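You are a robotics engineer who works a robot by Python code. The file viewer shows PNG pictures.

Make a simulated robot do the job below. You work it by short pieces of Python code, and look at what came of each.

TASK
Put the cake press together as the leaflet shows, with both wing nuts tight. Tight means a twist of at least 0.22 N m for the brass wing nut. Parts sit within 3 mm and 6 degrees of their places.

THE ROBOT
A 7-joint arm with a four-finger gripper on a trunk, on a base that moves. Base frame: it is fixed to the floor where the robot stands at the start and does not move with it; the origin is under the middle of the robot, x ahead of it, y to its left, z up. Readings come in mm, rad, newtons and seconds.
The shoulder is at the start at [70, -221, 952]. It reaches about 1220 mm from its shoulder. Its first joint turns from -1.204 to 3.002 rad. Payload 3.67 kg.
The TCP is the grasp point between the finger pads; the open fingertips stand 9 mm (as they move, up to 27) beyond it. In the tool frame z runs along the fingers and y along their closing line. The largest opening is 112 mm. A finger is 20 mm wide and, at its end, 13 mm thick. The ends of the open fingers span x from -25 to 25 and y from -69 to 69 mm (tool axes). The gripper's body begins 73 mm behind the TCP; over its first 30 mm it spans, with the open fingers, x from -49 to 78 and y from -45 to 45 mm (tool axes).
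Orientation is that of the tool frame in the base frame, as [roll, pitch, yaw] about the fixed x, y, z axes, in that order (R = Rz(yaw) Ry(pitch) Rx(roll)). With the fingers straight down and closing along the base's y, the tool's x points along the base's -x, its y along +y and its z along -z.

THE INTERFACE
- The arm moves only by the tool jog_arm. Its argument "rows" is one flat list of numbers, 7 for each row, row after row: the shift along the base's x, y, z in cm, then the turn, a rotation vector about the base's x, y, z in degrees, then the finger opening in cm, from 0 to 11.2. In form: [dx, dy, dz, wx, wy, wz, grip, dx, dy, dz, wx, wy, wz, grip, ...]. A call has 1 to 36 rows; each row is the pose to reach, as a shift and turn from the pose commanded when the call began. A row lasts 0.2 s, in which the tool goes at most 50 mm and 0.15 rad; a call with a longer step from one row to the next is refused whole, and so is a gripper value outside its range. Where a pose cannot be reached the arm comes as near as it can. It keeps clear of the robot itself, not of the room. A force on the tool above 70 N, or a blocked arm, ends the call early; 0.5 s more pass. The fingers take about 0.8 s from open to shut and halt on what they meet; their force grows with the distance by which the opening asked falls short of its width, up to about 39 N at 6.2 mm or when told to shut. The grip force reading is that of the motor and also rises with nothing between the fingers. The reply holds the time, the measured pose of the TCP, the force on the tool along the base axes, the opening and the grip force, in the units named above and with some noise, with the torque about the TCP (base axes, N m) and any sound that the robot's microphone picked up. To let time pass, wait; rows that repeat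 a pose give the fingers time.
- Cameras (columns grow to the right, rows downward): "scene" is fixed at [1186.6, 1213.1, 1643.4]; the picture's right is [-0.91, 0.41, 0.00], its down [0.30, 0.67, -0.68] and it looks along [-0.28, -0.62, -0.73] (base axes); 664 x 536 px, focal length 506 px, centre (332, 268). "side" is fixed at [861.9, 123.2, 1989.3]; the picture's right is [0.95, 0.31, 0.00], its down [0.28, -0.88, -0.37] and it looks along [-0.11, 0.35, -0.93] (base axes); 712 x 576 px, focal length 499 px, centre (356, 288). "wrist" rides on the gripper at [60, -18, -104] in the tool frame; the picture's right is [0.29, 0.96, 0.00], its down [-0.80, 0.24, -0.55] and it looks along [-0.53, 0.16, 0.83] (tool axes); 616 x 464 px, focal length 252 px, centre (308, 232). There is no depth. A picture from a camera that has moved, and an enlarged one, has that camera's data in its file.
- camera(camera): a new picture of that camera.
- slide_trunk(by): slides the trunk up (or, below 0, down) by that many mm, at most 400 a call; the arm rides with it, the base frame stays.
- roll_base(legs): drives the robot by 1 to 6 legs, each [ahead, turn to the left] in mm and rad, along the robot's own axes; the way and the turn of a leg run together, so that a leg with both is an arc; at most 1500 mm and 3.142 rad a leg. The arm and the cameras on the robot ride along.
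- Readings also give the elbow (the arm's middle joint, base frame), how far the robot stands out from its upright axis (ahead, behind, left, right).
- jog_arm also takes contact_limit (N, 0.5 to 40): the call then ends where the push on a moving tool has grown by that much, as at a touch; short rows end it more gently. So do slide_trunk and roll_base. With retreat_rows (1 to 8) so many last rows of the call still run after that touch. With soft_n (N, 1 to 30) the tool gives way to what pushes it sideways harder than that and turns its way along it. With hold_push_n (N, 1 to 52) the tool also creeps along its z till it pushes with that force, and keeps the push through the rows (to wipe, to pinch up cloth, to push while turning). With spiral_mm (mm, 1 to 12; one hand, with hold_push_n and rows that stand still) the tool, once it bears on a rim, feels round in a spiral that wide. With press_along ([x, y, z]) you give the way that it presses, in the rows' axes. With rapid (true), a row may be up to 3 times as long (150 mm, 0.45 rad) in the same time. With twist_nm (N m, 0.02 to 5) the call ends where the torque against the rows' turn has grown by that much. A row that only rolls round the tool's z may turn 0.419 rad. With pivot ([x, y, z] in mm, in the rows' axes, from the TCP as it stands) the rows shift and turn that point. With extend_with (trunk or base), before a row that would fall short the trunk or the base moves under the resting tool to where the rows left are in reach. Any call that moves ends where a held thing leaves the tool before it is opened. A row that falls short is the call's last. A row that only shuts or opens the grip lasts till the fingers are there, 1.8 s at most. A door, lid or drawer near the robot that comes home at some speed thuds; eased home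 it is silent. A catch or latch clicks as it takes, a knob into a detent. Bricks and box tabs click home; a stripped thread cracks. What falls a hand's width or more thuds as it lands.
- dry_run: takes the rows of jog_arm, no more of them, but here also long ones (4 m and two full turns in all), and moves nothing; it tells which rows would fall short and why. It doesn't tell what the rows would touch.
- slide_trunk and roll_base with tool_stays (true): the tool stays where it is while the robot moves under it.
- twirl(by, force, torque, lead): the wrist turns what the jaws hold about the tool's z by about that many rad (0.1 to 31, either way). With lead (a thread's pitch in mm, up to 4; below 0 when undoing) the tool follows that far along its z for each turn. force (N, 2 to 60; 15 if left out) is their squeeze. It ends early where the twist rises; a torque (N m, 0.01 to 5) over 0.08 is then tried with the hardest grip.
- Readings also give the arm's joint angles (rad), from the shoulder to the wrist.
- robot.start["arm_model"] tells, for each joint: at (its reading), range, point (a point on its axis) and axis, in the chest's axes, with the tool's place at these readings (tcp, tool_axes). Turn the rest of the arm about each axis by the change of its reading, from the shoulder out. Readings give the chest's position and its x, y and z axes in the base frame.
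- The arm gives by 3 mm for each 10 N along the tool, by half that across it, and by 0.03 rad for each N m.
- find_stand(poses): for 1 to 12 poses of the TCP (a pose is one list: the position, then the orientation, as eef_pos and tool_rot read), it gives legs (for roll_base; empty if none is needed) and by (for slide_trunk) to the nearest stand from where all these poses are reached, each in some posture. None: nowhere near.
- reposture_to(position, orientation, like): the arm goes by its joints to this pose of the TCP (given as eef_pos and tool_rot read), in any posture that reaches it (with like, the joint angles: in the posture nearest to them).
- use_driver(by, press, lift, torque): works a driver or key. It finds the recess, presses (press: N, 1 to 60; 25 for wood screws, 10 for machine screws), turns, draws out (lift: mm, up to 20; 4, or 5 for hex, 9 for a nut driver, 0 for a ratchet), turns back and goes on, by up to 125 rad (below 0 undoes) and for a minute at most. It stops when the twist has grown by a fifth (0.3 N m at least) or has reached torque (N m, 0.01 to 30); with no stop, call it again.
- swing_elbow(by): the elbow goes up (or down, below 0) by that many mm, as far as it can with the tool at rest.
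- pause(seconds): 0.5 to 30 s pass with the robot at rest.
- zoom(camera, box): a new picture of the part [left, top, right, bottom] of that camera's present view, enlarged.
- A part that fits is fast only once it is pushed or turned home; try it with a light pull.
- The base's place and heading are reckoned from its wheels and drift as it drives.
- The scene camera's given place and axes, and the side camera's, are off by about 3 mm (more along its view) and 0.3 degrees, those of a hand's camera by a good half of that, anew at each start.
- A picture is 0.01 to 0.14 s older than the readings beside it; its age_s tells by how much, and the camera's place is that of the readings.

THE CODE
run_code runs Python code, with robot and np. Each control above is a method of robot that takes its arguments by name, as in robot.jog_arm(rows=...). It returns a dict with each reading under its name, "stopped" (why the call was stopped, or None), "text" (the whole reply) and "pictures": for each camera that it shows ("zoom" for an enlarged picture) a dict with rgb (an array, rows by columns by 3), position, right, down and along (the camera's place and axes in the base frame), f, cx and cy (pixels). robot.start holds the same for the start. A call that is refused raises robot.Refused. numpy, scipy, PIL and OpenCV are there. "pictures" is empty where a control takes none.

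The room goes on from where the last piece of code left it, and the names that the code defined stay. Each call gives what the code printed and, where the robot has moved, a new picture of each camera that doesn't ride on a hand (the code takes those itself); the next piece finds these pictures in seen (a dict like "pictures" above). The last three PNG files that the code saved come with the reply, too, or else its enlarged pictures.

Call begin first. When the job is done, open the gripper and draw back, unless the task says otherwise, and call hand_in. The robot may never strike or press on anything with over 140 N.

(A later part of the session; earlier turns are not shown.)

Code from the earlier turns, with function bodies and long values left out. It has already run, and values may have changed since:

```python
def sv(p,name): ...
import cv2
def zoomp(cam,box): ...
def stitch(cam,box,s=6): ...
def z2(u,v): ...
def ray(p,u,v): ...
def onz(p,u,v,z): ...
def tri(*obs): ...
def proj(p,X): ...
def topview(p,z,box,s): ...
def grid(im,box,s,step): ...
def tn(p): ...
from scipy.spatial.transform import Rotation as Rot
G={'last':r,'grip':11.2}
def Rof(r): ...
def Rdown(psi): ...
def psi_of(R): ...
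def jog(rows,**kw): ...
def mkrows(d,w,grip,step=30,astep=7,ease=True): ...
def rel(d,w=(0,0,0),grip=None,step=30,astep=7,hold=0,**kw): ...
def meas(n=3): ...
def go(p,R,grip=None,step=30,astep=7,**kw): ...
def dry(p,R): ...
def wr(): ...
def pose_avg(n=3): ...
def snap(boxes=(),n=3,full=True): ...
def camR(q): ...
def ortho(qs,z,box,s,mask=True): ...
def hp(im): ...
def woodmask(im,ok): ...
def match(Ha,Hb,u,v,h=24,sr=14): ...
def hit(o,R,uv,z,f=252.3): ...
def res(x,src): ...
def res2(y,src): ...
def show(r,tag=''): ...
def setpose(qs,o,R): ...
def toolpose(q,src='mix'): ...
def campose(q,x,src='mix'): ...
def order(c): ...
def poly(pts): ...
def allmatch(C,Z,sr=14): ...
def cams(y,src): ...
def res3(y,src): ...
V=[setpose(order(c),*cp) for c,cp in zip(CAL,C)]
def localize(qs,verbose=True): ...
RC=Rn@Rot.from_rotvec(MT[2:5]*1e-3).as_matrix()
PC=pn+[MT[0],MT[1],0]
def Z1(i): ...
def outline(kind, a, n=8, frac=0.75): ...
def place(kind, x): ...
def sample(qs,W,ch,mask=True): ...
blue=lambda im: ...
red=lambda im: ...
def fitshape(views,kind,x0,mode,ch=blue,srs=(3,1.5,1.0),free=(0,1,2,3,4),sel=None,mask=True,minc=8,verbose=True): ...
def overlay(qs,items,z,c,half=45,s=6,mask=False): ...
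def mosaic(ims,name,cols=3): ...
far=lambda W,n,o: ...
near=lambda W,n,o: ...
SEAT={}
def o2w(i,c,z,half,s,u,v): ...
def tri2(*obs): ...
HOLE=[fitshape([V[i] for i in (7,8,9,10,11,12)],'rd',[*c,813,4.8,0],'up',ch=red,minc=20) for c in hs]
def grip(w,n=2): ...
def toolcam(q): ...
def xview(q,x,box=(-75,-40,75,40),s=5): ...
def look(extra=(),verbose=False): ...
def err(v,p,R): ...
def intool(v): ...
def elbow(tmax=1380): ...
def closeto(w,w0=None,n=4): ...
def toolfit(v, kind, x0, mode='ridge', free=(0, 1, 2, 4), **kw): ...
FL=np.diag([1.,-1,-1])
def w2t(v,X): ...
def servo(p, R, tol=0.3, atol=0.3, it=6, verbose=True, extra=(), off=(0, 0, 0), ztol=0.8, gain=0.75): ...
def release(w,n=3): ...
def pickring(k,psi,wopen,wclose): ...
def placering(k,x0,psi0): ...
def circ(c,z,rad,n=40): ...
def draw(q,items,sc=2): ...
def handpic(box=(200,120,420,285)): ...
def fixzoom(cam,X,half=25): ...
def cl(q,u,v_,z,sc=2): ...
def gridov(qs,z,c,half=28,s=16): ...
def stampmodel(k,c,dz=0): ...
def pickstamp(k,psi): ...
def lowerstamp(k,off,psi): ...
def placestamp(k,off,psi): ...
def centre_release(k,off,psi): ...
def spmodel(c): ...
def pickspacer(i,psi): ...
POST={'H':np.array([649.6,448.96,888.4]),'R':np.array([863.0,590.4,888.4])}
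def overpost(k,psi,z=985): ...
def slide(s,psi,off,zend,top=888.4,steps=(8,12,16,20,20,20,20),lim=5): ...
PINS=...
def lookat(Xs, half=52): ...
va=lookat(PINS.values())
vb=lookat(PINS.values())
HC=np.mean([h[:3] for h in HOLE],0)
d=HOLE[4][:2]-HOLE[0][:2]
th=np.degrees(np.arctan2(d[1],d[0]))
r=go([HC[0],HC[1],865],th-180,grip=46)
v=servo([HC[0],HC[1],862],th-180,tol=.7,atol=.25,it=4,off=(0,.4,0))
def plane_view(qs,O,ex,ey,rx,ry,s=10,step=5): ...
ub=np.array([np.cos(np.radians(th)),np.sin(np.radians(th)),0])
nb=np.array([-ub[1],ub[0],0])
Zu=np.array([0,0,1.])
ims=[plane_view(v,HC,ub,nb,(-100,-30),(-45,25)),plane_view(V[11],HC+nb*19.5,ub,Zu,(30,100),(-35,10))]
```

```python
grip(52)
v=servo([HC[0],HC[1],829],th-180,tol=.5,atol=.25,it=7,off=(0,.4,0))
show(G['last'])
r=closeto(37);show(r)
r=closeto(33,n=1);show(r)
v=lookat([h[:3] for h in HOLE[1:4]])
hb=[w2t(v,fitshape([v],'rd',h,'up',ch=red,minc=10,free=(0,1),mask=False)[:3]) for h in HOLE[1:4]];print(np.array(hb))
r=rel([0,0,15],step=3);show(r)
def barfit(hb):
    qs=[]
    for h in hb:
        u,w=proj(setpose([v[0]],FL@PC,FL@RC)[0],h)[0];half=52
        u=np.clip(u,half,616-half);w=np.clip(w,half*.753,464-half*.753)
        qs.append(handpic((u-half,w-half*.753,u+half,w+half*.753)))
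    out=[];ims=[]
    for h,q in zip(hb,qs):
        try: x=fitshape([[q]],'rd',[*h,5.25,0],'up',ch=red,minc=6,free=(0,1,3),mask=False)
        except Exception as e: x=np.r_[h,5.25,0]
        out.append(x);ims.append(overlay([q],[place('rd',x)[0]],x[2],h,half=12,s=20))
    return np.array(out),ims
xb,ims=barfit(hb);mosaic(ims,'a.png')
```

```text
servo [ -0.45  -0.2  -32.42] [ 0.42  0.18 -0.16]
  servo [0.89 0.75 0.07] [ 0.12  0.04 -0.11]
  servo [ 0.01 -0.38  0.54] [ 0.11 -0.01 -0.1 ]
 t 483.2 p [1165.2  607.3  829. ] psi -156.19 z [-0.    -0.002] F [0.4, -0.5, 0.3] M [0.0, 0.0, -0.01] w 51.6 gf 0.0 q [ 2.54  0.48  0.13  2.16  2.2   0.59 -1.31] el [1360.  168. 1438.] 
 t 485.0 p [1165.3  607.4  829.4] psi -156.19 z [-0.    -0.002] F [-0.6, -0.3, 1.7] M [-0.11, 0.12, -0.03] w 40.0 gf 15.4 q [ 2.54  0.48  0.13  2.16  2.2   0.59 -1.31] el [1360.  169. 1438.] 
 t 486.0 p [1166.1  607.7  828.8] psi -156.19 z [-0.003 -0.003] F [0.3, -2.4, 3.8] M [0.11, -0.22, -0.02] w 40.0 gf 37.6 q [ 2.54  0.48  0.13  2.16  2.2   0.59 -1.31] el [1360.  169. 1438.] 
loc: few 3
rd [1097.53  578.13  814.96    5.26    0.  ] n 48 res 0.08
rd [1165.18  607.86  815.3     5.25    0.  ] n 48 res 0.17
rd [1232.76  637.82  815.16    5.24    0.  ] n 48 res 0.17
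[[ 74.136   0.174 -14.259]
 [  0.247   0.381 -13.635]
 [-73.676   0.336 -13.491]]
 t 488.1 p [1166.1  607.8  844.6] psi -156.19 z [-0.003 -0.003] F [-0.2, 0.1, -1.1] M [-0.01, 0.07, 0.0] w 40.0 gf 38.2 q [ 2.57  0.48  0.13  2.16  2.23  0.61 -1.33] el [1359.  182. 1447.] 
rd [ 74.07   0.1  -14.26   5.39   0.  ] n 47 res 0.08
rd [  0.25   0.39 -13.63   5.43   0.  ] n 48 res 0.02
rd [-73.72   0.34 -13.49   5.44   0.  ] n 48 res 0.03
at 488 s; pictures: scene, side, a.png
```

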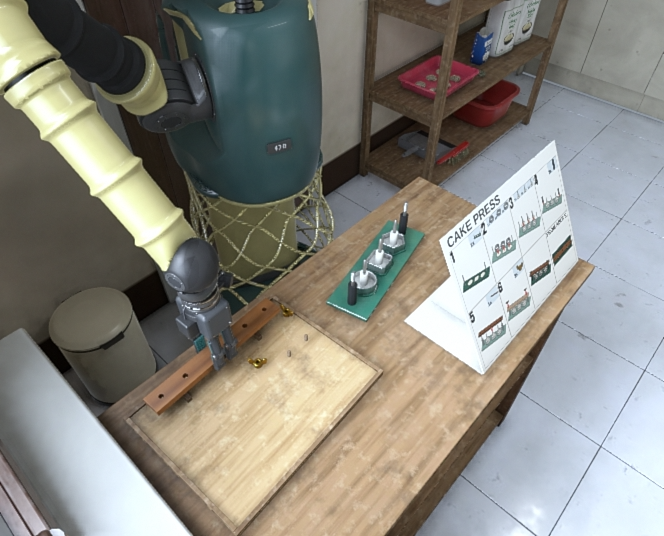

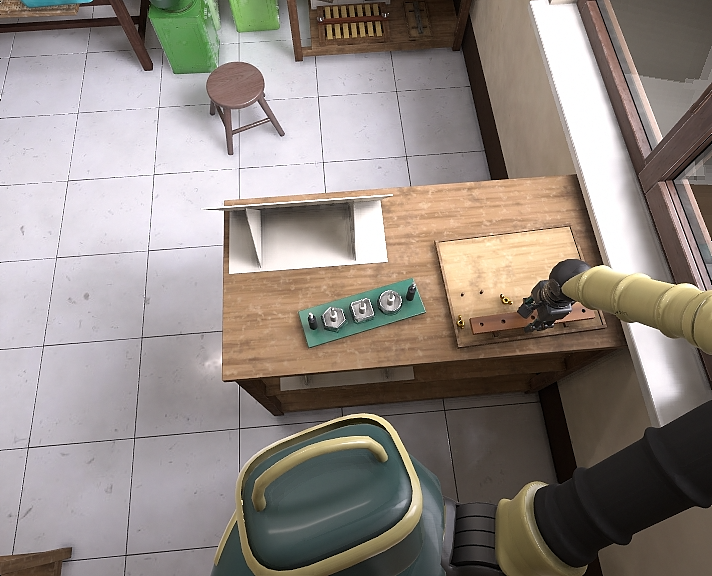

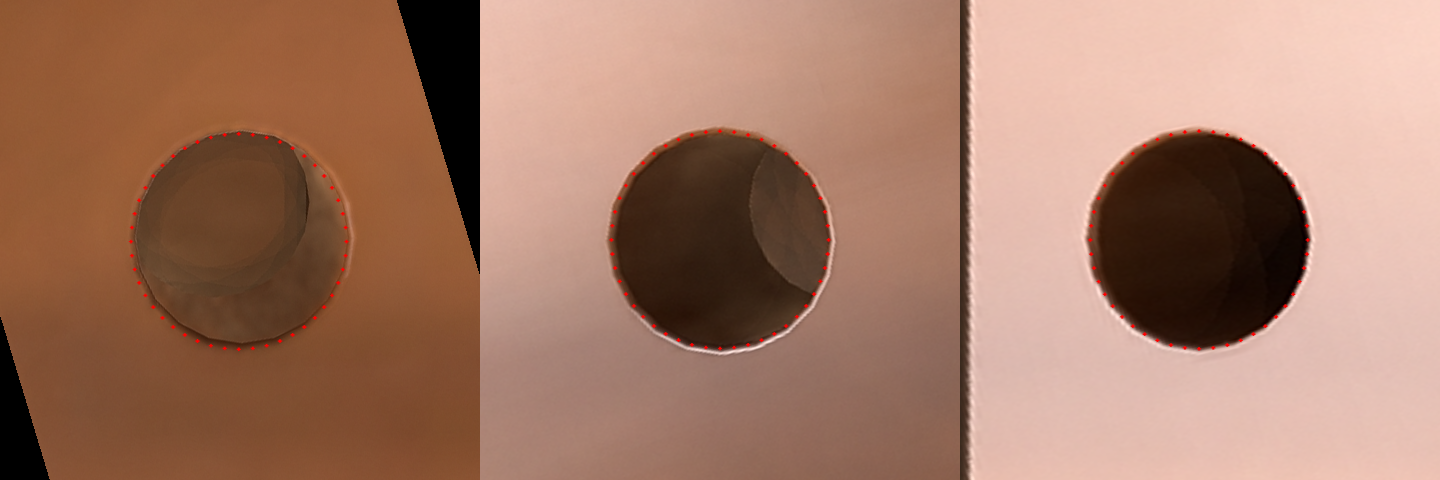

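```python
off=np.array([0.15,0.3,-27.8])
Rb=Rot.from_euler('z',33.53-180+0.06,degrees=True).as_matrix()@Rot.from_euler('y',-0.2,degrees=True).as_matrix()@FL
ctr=(POST['H']+POST['R'])/2
r=go([*G['last']['eef_pos'][:2],955],Rof(G['last']));show(r)
r=go([ctr[0],ctr[1],955],Rb);show(r)
r=go([ctr[0],ctr[1],925],Rb,step=8);show(r)
xb2,ims=barfit(hb)
def ends(v):
    out=[]
    for k,sg in (('H',1),('R',-1)):
        X=v[0]['p']+v[0]['R']@FL@(off+[sg*128,-sg*0.13,-sg*0.45]);out.append(X-POST[k])
    return np.array(out)
def servobar(z,tol=0.6,it=12):
    for i in range(it+1):
        v=look();e=ends(v);b=v[0]['p']+v[0]['R']@FL@off
        w=Rot.from_matrix(Rb@v[0]['R'].T).as_rotvec(degrees=True);d=np.r_[ctr[:2],z]-b
        print('  ends',e.ravel().round(2),'w',w.round(2))
        if (np.hypot(e[:,0],e[:,1]).max()<tol and abs(d[2])<1.2 and np.abs(w[:2]).max()<0.4) or i==it: break
        ww=w*0.6*(np.abs(w)>0.12)
        r=rel(d*(0.7 if np.linalg.norm(d)<1.5 else 1)-np.cross(np.radians(ww),b-v[0]['p']),ww,step=2,astep=1,hold=1,contact_limit=5)
        if r['stopped']: show(r);break
    return v,e
v,e=servobar(891.5)
mosaic([v[0]['rgb'],fixzoom('scene',[*ctr[:2],850],65)['rgb']],'a.png',2)
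```

```text
t 489.7 p [1164.6  607.4  955.5] psi -156.19 z [-0.003 -0.003] F [0.2, -0.6, -0.9] M [0.03, 0.01, 0.04] w 40.0 gf 38.3 q [ 2.76  0.54  0.18  2.14  2.34  0.84 -1.41] el [1354.  265. 1478.] 
 t 493.4 p [756.2 520.6 954.3] psi -146.51 z [-0.001 -0.004] F [0.2, 0.0, -0.6] M [-0.02, 0.0, 0.02] w 40.0 gf 38.0 q [ 2.54  0.08  0.86  2.1   2.43  0.8  -0.88] el [1166.   61. 1489.] 
 t 494.9 p [755.2 519.4 924.9] psi -146.39 z [-0.006  0.006] F [0.1, -1.2, -1.4] M [0.01, 0.0, 0.0] w 40.0 gf 38.2 q [ 2.52  0.04  0.82  2.12  2.4   0.73 -0.86] el [1148.   47. 1485.] 
rd [ 74.01   0.22 -14.26   5.43   0.  ] n 46 res 0.07
rd [  0.21   0.41 -13.63   5.4    0.  ] n 48 res 0.02
rd [-73.72   0.35 -13.49   5.39   0.  ] n 48 res 0.03
  ends [-0.8  -0.55  8.63 -0.88 -0.46  9.33] w [-0.51 -0.15 -0.03]
  ends [0.52 0.11 2.77 0.5  0.11 2.91] w [ 0.11  0.11 -0.01]
at 497 s; pictures: scene, side, a.png
```

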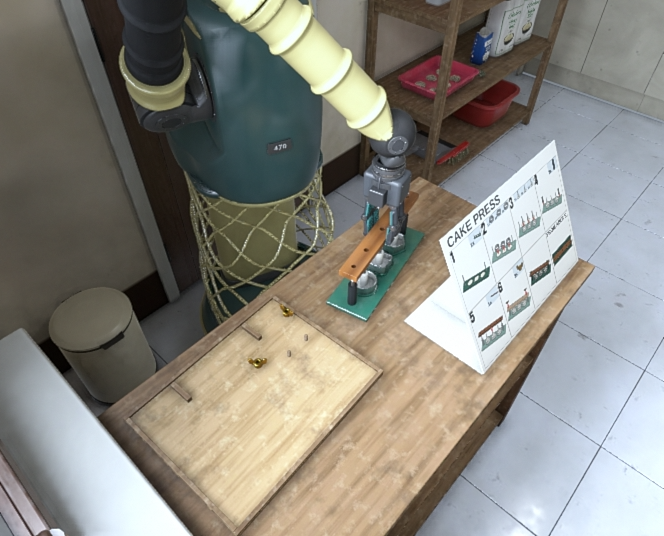

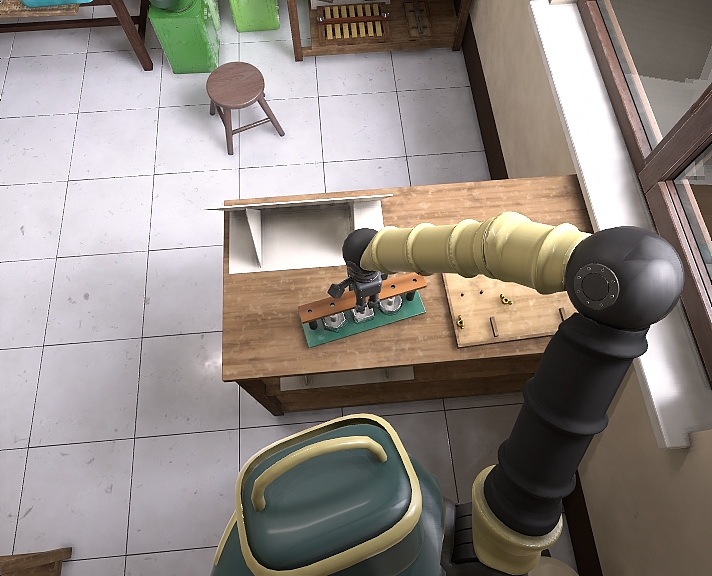

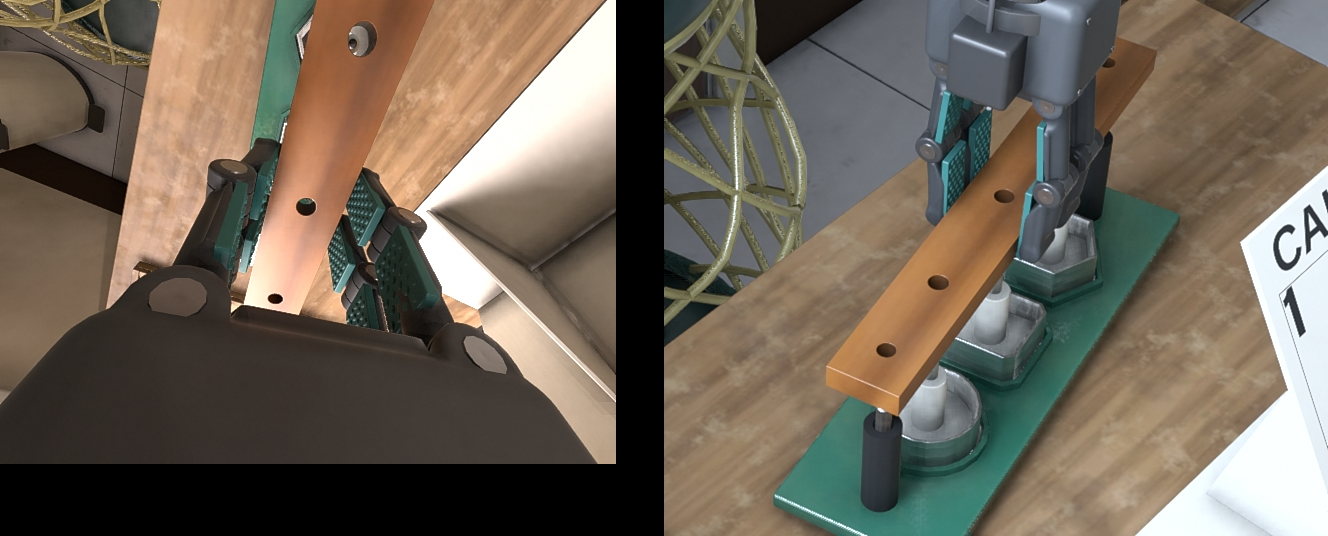

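```python
show(G['last'])
v=look(verbose=True);e=ends(v);b=v[0]['p']+v[0]['R']@FL@off;print(b,e.round(2))
def bardown(zs):
    for z in zs:
        v=look();e=ends(v);b=v[0]['p']+v[0]['R']@FL@off
        w=Rot.from_matrix(Rb@v[0]['R'].T).as_rotvec(degrees=True)
        print('  bottom',b.round(2),'ends',e[:,:2].ravel().round(2),'w',w.round(2))
        ww=w*0.5*(np.abs(w)>0.2)
        d=np.r_[(ctr[:2]-b[:2])*.6,z-b[2]]
        r=rel(d-np.cross(np.radians(ww),b-v[0]['p']),ww,step=0.8,contact_limit=5);show(r)
        if r['stopped']: break
    v=look();e=ends(v);b=v[0]['p']+v[0]['R']@FL@off;print('  end',b.round(2),e[:,:2].ravel().round(2))
    return v,b
if b[2]>889 and np.hypot(e[:,0],e[:,1]).max()<0.9:
    v,b=bardown([884,878,870])
mosaic([v[0]['rgb'],fixzoom('scene',[*ctr[:2],850],65)['rgb']],'a.png',2)
```

```text
 t 496.8 p [756.9 520.3 919. ] psi -146.45 z [-0.002 -0.004] F [-0.4, 0.0, -1.3] M [-0.01, 0.02, 0.04] w 40.0 gf 37.6 q [ 2.51  0.04  0.82  2.12  2.4   0.73 -0.86] el [1154.   40. 1477.] 
loc n 65 d [ 0.38  0.21 -0.34  0.03 -0.    0.17] res 0.03
[756.802 519.778 891.306] [[0.52 0.09 2.84]
 [0.49 0.11 2.97]]
  bottom [756.87 519.78 891.34] ends [0.6  0.07 0.54 0.13] w [ 0.12  0.1  -0.02]
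 t 500.0 p [757.3 518.9 910.7] psi -146.45 z [-0.002 -0.004] F [-0.6, -0.8, -0.1] M [0.02, 0.04, 0.05] w 40.0 gf 37.8 q [ 2.5   0.03  0.82  2.12  2.39  0.72 -0.85] el [1149.   36. 1479.] 
  bottom [756.57 518.8  884.24] ends [ 0.31 -0.93  0.24 -0.84] w [ 0.09  0.07 -0.03]
 t 502.7 p [756.7 519.7 906.6] psi -146.45 z [-0.002 -0.004] F [-0.2, 0.0, -1.1] M [0.0, -0.02, -0.03] w 40.0 gf 37.7 q [ 2.5   0.02  0.81  2.12  2.39  0.71 -0.85] el [1147.   33. 1476.] 
  bottom [756.5  519.33 878.63] ends [ 0.24 -0.4   0.16 -0.3 ] w [ 0.09  0.07 -0.03]
 t 505.9 p [759.  518.4 897.1] psi -146.45 z [-0.002 -0.004] F [0.4, 0.3, -1.3] M [0.0, 0.0, -0.06] w 40.0 gf 38.1 q [ 2.48  0.02  0.8   2.12  2.37  0.69 -0.84] el [1146.   30. 1472.] 
  end [757.13 519.57 869.47] [ 0.86 -0.13  0.81 -0.09]
at 506 s; pictures: scene, side, a.png
```

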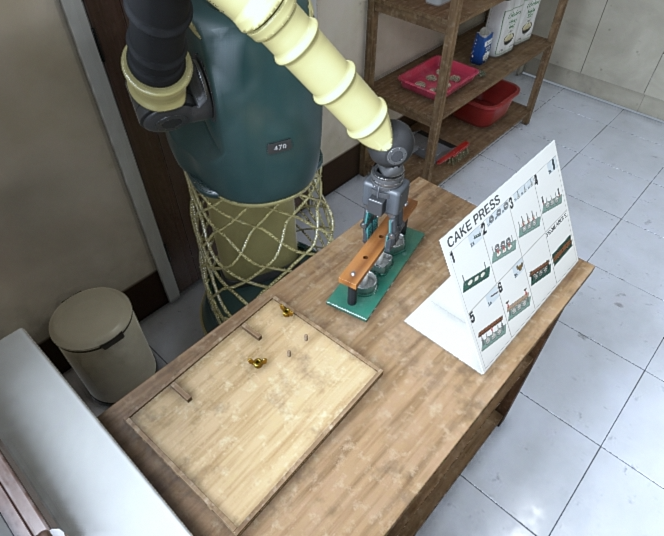

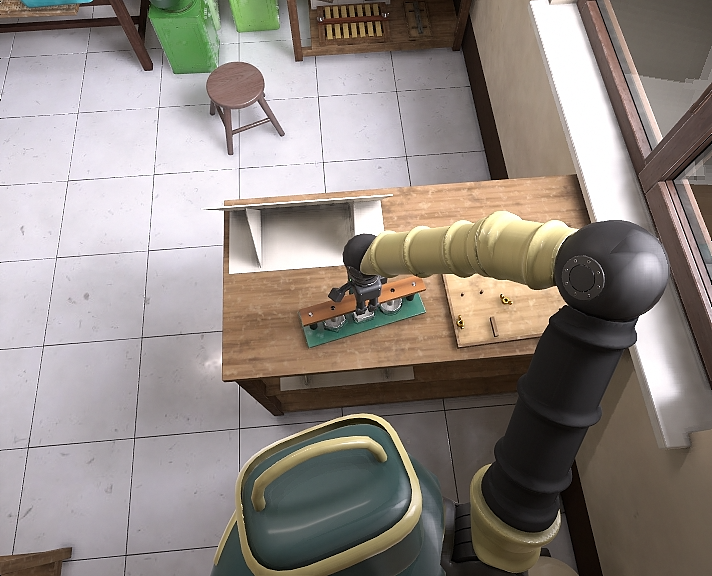

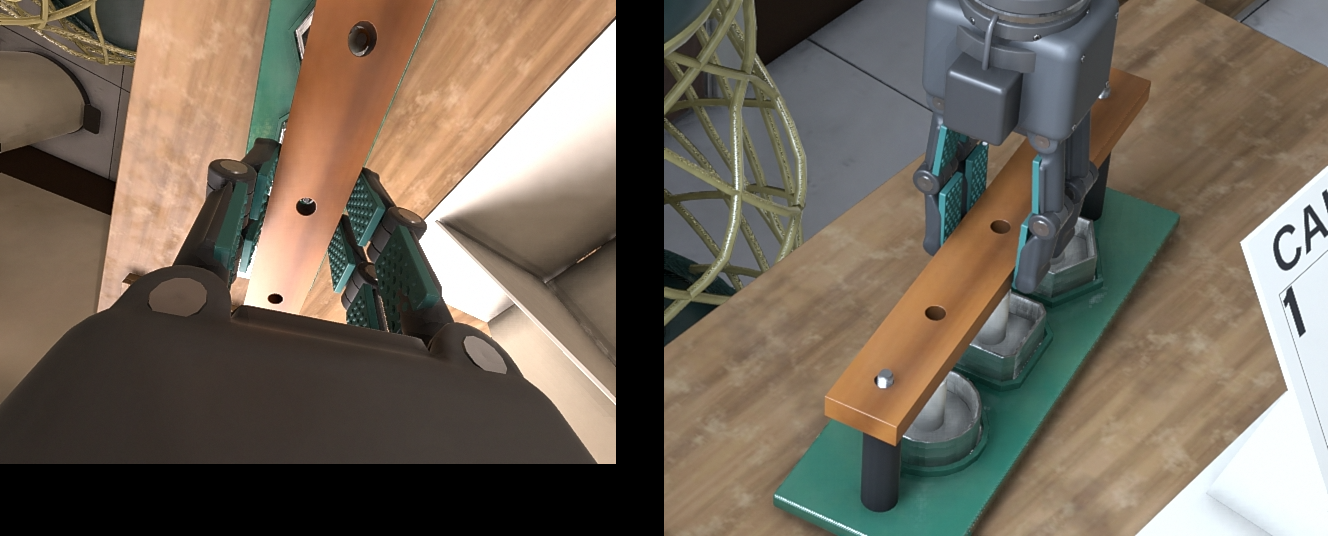

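```python
v,b=bardown([861,854,848])
show(robot.pause(seconds=0.6))
mosaic([v[0]['rgb'],fixzoom('scene',[*ctr[:2],850],65)['rgb']],'a.png',2)
```

```text
bottom [757.09 519.58 869.52] ends [ 0.82 -0.14  0.75 -0.07] w [ 0.08  0.09 -0.03]
 t 509.5 p [756.6 519.9 888.7] psi -146.45 z [-0.002 -0.004] F [-0.1, -0.5, -1.6] M [0.0, 0.0, 0.06] w 40.0 gf 38.2 q [ 2.48  0.01  0.8   2.12  2.36  0.68 -0.83] el [1141.   23. 1467.] 
  bottom [756.26 520.47 861.42] ends [-0.03  0.78 -0.04  0.79] w [ 0.1   0.06 -0.01]
 t 512.5 p [756.3 519.7 880.6] psi -146.45 z [-0.002 -0.004] F [0.1, -0.6, -1.2] M [-0.04, 0.03, -0.06] w 40.0 gf 37.5 q [ 2.47 -0.01  0.78  2.12  2.36  0.66 -0.83] el [1135.   18. 1466.] 
  bottom [755.8  520.21 853.67] ends [-0.47  0.5  -0.53  0.56] w [ 0.09  0.08 -0.02]
 t 515.2 p [756.1 519.  878.8] psi -146.45 z [-0.002 -0.004] F [-1.1, -0.6, 2.4] M [-0.2, 0.28, 0.03] w 40.0 gf 38.3 q [ 2.47 -0.01  0.78  2.13  2.36  0.65 -0.83] el [1134.   15. 1464.] STOP:stopped in row 9: the force on the tool changed by as much as was asked; the commanded pose now lies on the row's line, as far along as the tool got
  end [755.58 519.5  850.48] [-0.6  -0.34 -0.84 -0.01]
 t 516.1 p [756.  519.1 878.8] psi -146.39 z [-0.004 -0.003] F [-0.4, 0.3, 0.5] M [0.1, -0.16, 0.04] w 40.0 gf 37.8 q [ 2.47 -0.01  0.78  2.13  2.36  0.65 -0.83] el [1134.   15. 1464.]
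at 516 s; pictures: scene, side, a.png
```

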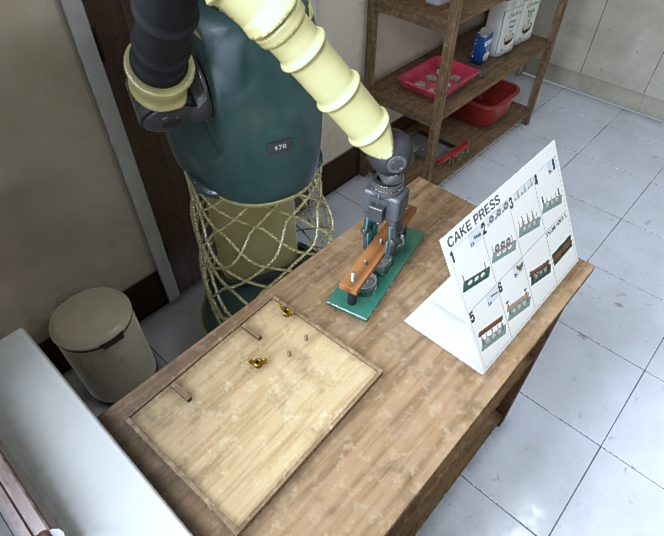

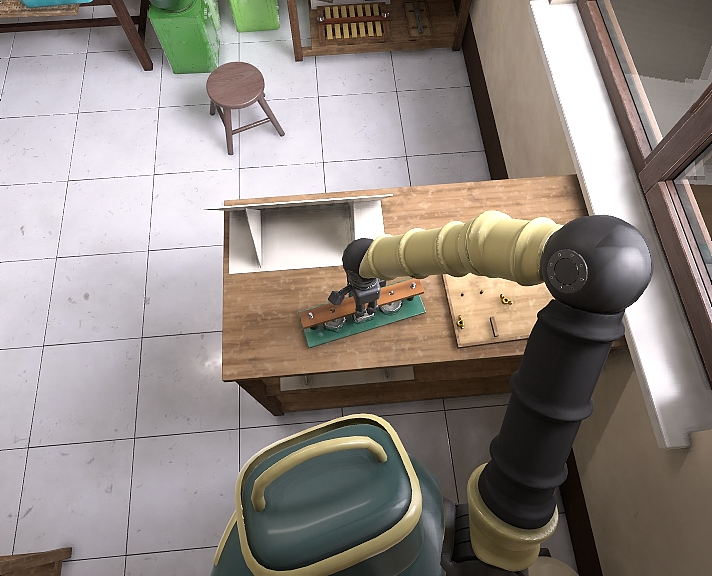

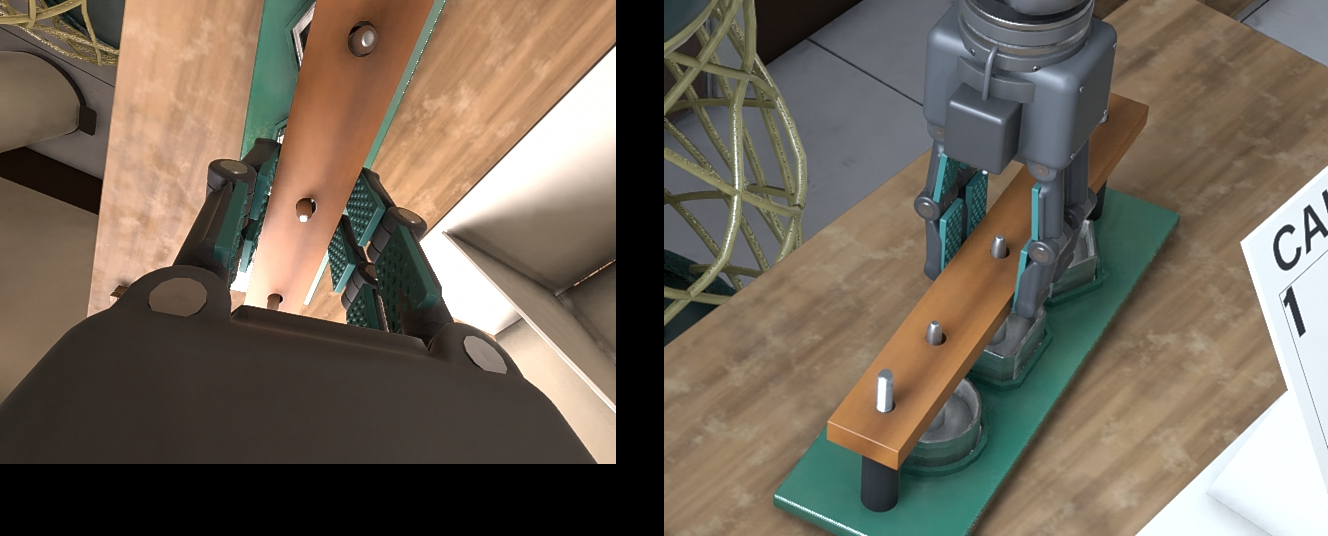

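```python
r=closeto(38,n=2);r=release(54);show(r)
r=rel([0,0,30],step=6);show(r)
r=rel([0,0,50]);show(r)
NUT=[np.array([1002,556,799.]),np.array([1100.5,648,799.])]
NV=[]
for pos,psi in [([1040,600,955],-146),([1075,615,900],-146),([1030,600,900],-215),([1120,640,880],-215),([1075,640,880],-100)]:
    r=go(pos,psi,grip=100);show(r)
    if r['stopped']: break
    NV.append(lookat(NUT));print(NV[-1][0]['position'])
mosaic([overlay(v_,[],800,X,half=25,s=7) for X in NUT for v_ in NV],'a.png',5)
```

```text
t 518.7 p [756.4 519.  878.4] psi -146.28 z [-0.003 -0.003] F [-0.5, -0.1, 0.4] M [-0.01, 0.01, 0.01] w 53.5 gf 0.0 q [ 2.47 -0.01  0.78  2.13  2.36  0.65 -0.83] el [1134.   15. 1464.] 
 t 520.5 p [755.8 519.1 908.2] psi -146.45 z [-0.002 -0.002] F [-0.5, 0.5, 0.0] M [-0.01, 0.01, -0.01] w 53.5 gf 0.1 q [ 2.49  0.03  0.82  2.12  2.38  0.72 -0.84] el [1153.   34. 1476.] 
 t 521.2 p [757.6 521.8 958.6] psi -146.28 z [-0.005 -0.001] F [0.9, 0.2, 0.1] M [-0.03, -0.01, -0.01] w 53.5 gf 0.0 q [ 2.54  0.09  0.87  2.1   2.42  0.82 -0.87] el [1169.   62. 1491.] 
 t 524.1 p [1040.4  598.6  954.8] psi -146.10 z [0.001 0.   ] F [0.3, 0.3, -1.2] M [-0.04, -0.01, 0.01] w 99.8 gf 0.0 q [ 2.61  0.54  0.51  2.17  2.22  0.92 -1.23] el [1367.  204. 1448.] 
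loc n 94 d [-0.04 -0.65 -0.45 -0.82 -0.05 -0.48] res 0.03
[ 999.317  549.009 1058.877]
 t 525.9 p [1074.5  613.1  899.4] psi -145.70 z [ 0.002 -0.003] F [-0.1, -0.3, -1.0] M [-0.01, 0.01, -0.01] w 99.8 gf 0.1 q [ 2.53  0.56  0.44  2.16  2.12  0.86 -1.26] el [1383.  189. 1424.] 
loc n 65 d [ 0.01  0.47  0.42  0.37  0.79 -0.51] res 0.06
[1033.998  565.048 1004.425]
 t 528.9 p [1029.3  600.7  900.6] psi 144.84 z [0.    0.002] F [0.8, 0.4, 0.5] M [0.0, 0.03, -0.03] w 99.8 gf 0.0 q [ 2.62  0.27  0.31  2.18  2.44  0.63 -0.22] el [1261.  137. 1493.] 
loc n 31 d [ 0.47 -0.23  0.45 -0.04 -0.73 -0.06] res 0.07
[ 969.295  621.01  1005.886]
 t 531.0 p [1119.4  639.5  881.7] psi 145.07 z [0.002 0.003] F [-0.2, 0.3, 0.3] M [0.01, -0.05, 0.02] w 99.8 gf 0.0 q [ 2.58  0.4   0.2   2.1   2.36  0.67 -0.34] el [1328.  160. 1464.] 
loc n 14 d [ 1.66 -0.33 -0.67 -0.25 -0.07  0.09] res 0.07
[1061.308  659.709  985.734]
 t 535.6 p [1076.2  641.2  878.4] psi -100.21 z [0.004 0.   ] F [-0.4, 0.0, 0.1] M [0.0, 0.0, -0.03] w 99.8 gf 0.0 q [ 2.4   0.65  0.56  2.1   2.    0.95 -1.99] el [1428.  177. 1367.] 
loc n 44 d [-0.93 -0.01  0.13  0.01 -0.98 -0.09] res 0.05
[1081.945  577.913  983.45 ]
at 536 s; pictures: scene, side, a.png
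```

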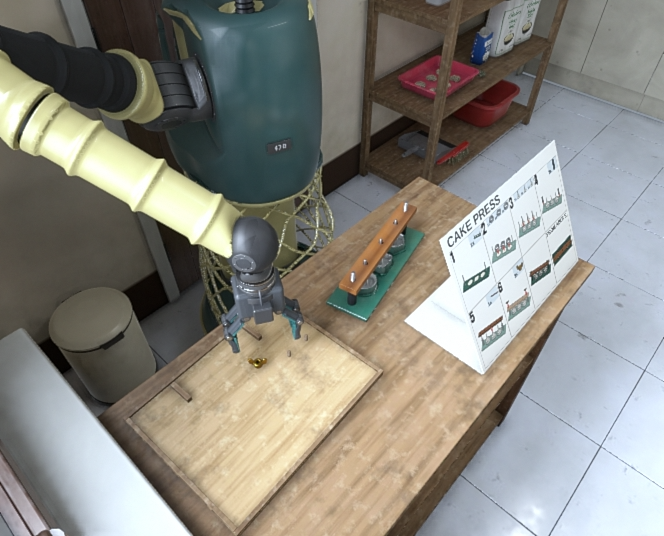

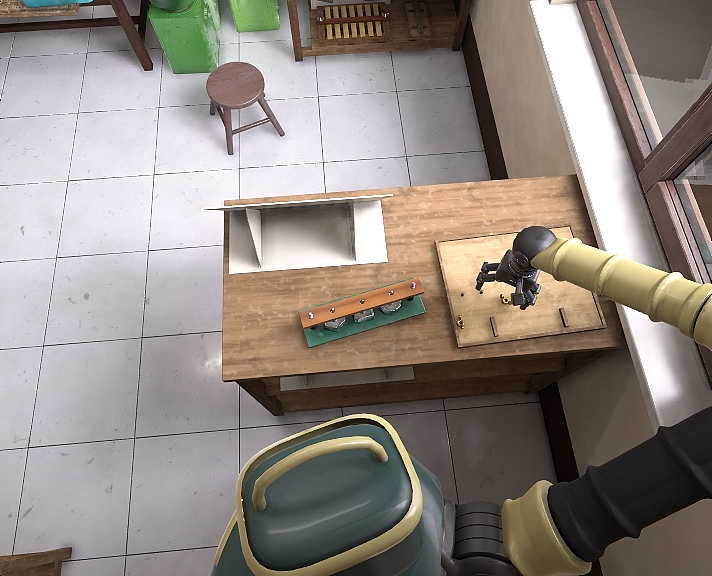

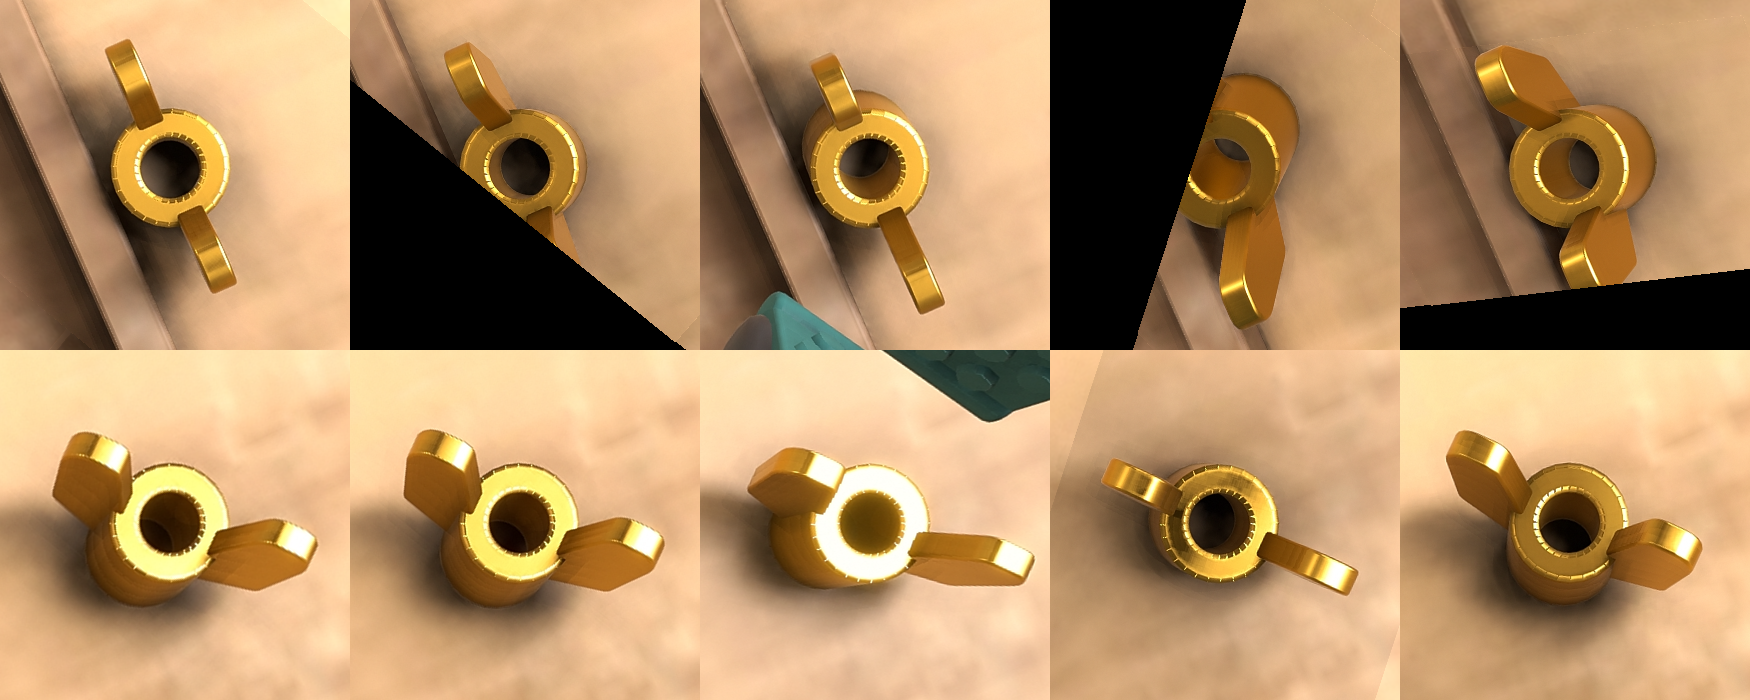

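```python
NUT=[np.array([1001.3,557.1,800.,113.3]),np.array([1099.8,648.4,800.,155.6])]
def nutmodel(c,ang):
    u=np.array([np.cos(np.radians(ang)),np.sin(np.radians(ang)),0]);n=np.array([-u[1],u[0],0]);c=np.array(c[:3],float)
    W=[c+sg*u*x+n*y+[0,0,9.7] for sg in(1,-1) for x in (13,15,17) for y in(-2,2)]
    return [circ(c,c[2],8.2,32),circ(c,c[2],5,20),circ(c,c[2]-10.6,8.4,32),np.array(W)]
c=NUT[1];psi=c[3]-360
r=go([c[0],c[1],880],psi,grip=30);show(r)
v=servo([c[0],c[1],845],psi,tol=.7,atol=.3,it=4,off=(0,.3,0),extra=[[250,125,365,212]])
im1=draw(v[-1],nutmodel(c,c[3]),1.5)
v=servo([c[0],c[1],820],psi,tol=.4,atol=.22,it=10,off=(0,.3,0),ztol=.5,extra=[[250,140,365,227]])
show(G['last'])
mosaic([im1,draw(v[-1],nutmodel(c,c[3]),1.5)],'a.png',2)
```

```text
t 539.7 p [1098.   647.7  879.9] psi 155.73 z [ 0.    -0.007] F [0.5, -0.5, 0.5] M [0.0, -0.03, 0.0] w 29.9 gf 0.0 q [ 2.55  0.41  0.27  2.08  2.34  0.71 -0.47] el [1333.  150. 1450.] 
  servo [  2.22   0.71 -34.9 ] [ 0.36  0.03 -0.3 ]
  servo [-1.24  0.11  0.22] [-0.05 -0.05 -0.06]
  servo [ 0.16 -0.2  -0.45] [-0.01 -0.1  -0.06]
  servo [  0.21  -0.2  -25.45] [-0.01 -0.1  -0.06]
  servo [-0.07  0.73 -0.32] [-0.01 -0.08 -0.09]
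  servo [-0.07  0.78 -0.32] [-0.01 -0.08 -0.1 ]
  servo [ 0.2  -0.48 -0.21] [-0.04 -0.09 -0.08]
  servo [ 0.2  -0.53 -0.26] [-0.04 -0.09 -0.08]
  servo [ 0.58 -0.06 -0.02] [-0.01 -0.07 -0.07]
  servo [ 0.58 -0.06 -0.02] [-0.01 -0.07 -0.07]
  servo [ 0.05 -0.14 -0.5 ] [-0.04 -0.1  -0.09]
  servo [ 0.05 -0.15 -0.51] [-0.04 -0.09 -0.09]
  servo [-0.3  -0.35 -0.21] [-0.04 -0.09 -0.09]
  servo [-0.3  -0.3  -0.21] [-0.04 -0.09 -0.09]
 t 553.9 p [1100.8  649.1  820.4] psi 155.67 z [-0.001  0.   ] F [0.7, -0.1, -0.1] M [0.02, 0.02, 0.01] w 29.9 gf 0.1 q [ 2.45  0.37  0.23  2.08  2.28  0.58 -0.43] el [1332.  107. 1427.]
at 554 s; pictures: scene, side, a.png
```

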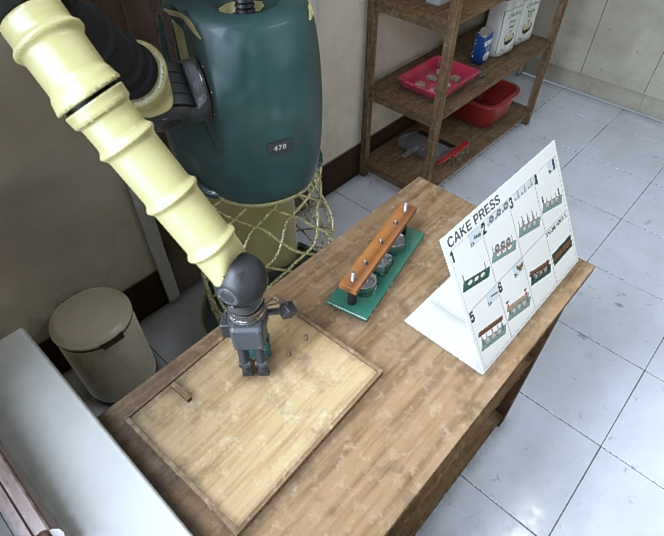

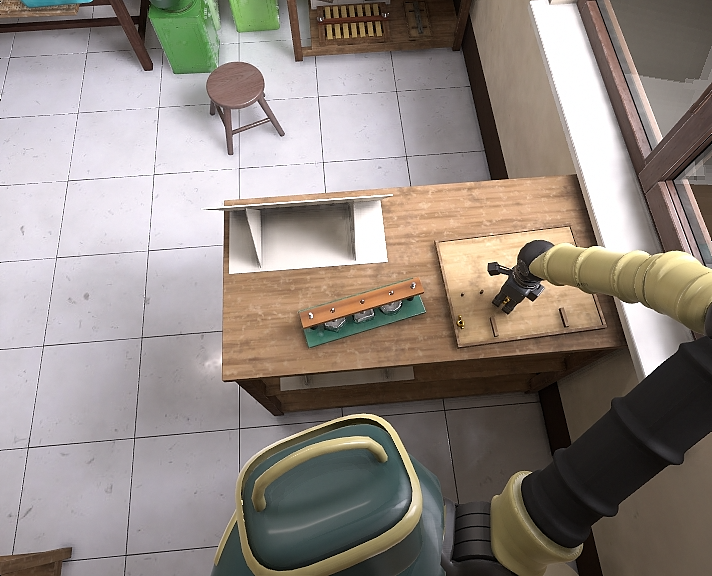

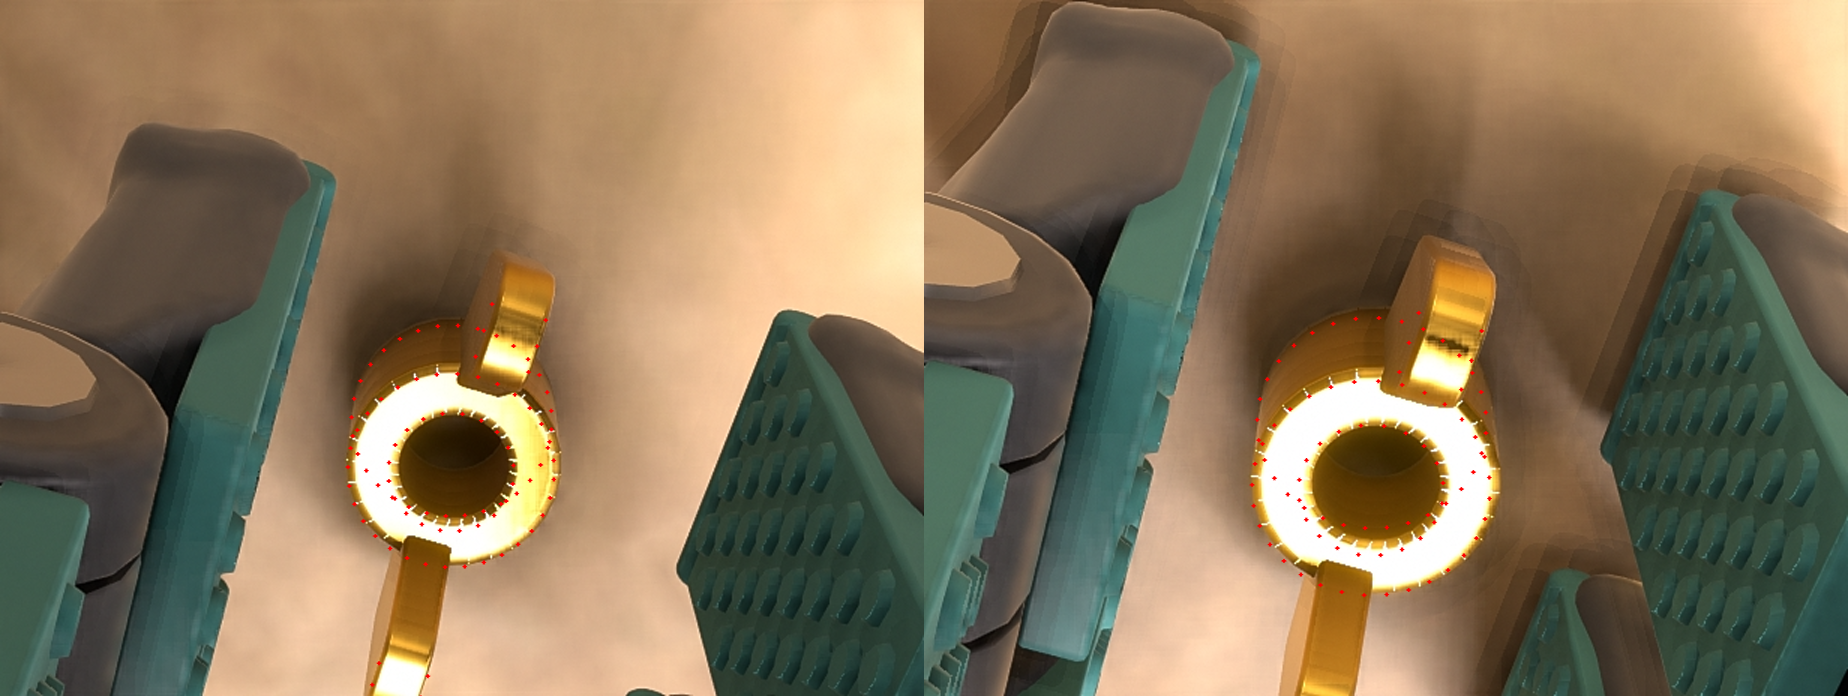

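```python
r=closeto(16,n=4);show(r)
r=closeto(12,n=1);show(r)
r=closeto(8,n=1);show(r)
v=look();xn=w2t(v,c[:3]);print(xn,v[0]['p'])
r=rel([0,0,12],step=3);show(r)
q=handpic((250,140,365,227))
mosaic([draw(q,nutmodel(xn,0),1.45),gridov([q],xn[2],(3,0),21,21)],'a.png',2)
sv(fixzoom('scene',[c[0]-7,c[1]+12,815],44),'b.png')
```

```text
t 555.5 p [1100.2  647.   818.5] psi 155.67 z [-0.003 -0.   ] F [0.7, 0.1, 0.8] M [0.01, -0.02, -0.01] w 16.1 gf 0.1 q [ 2.45  0.38  0.23  2.08  2.28  0.58 -0.43] el [1333.  104. 1426.] 
 t 557.0 p [1099.8  647.1  818.8] psi 155.67 z [-0.006 -0.   ] F [-0.1, -0.5, 0.3] M [-0.04, 0.04, 0.01] w 13.0 gf 39.2 q [ 2.45  0.38  0.23  2.08  2.28  0.58 -0.43] el [1333.  104. 1426.] 
 t 557.8 p [1101.1  648.2  818.6] psi 155.67 z [-0.006 -0.   ] F [-0.1, 1.0, -0.4] M [-0.01, 0.02, 0.03] w 13.0 gf 23.8 q [ 2.45  0.38  0.23  2.08  2.28  0.59 -0.43] el [1334.  107. 1425.] 
[  0.936   0.611 -18.49 ] [1101.01   648.569  818.484]
 t 559.7 p [1099.8  646.7  830.5] psi 155.67 z [-0.006 -0.   ] F [0.8, -0.6, -0.6] M [0.02, 0.01, -0.02] w 13.0 gf 23.8 q [ 2.47  0.39  0.24  2.08  2.28  0.61 -0.43] el [1334.  113. 1431.]
at 560 s; pictures: scene, side, a.png, b.png
```

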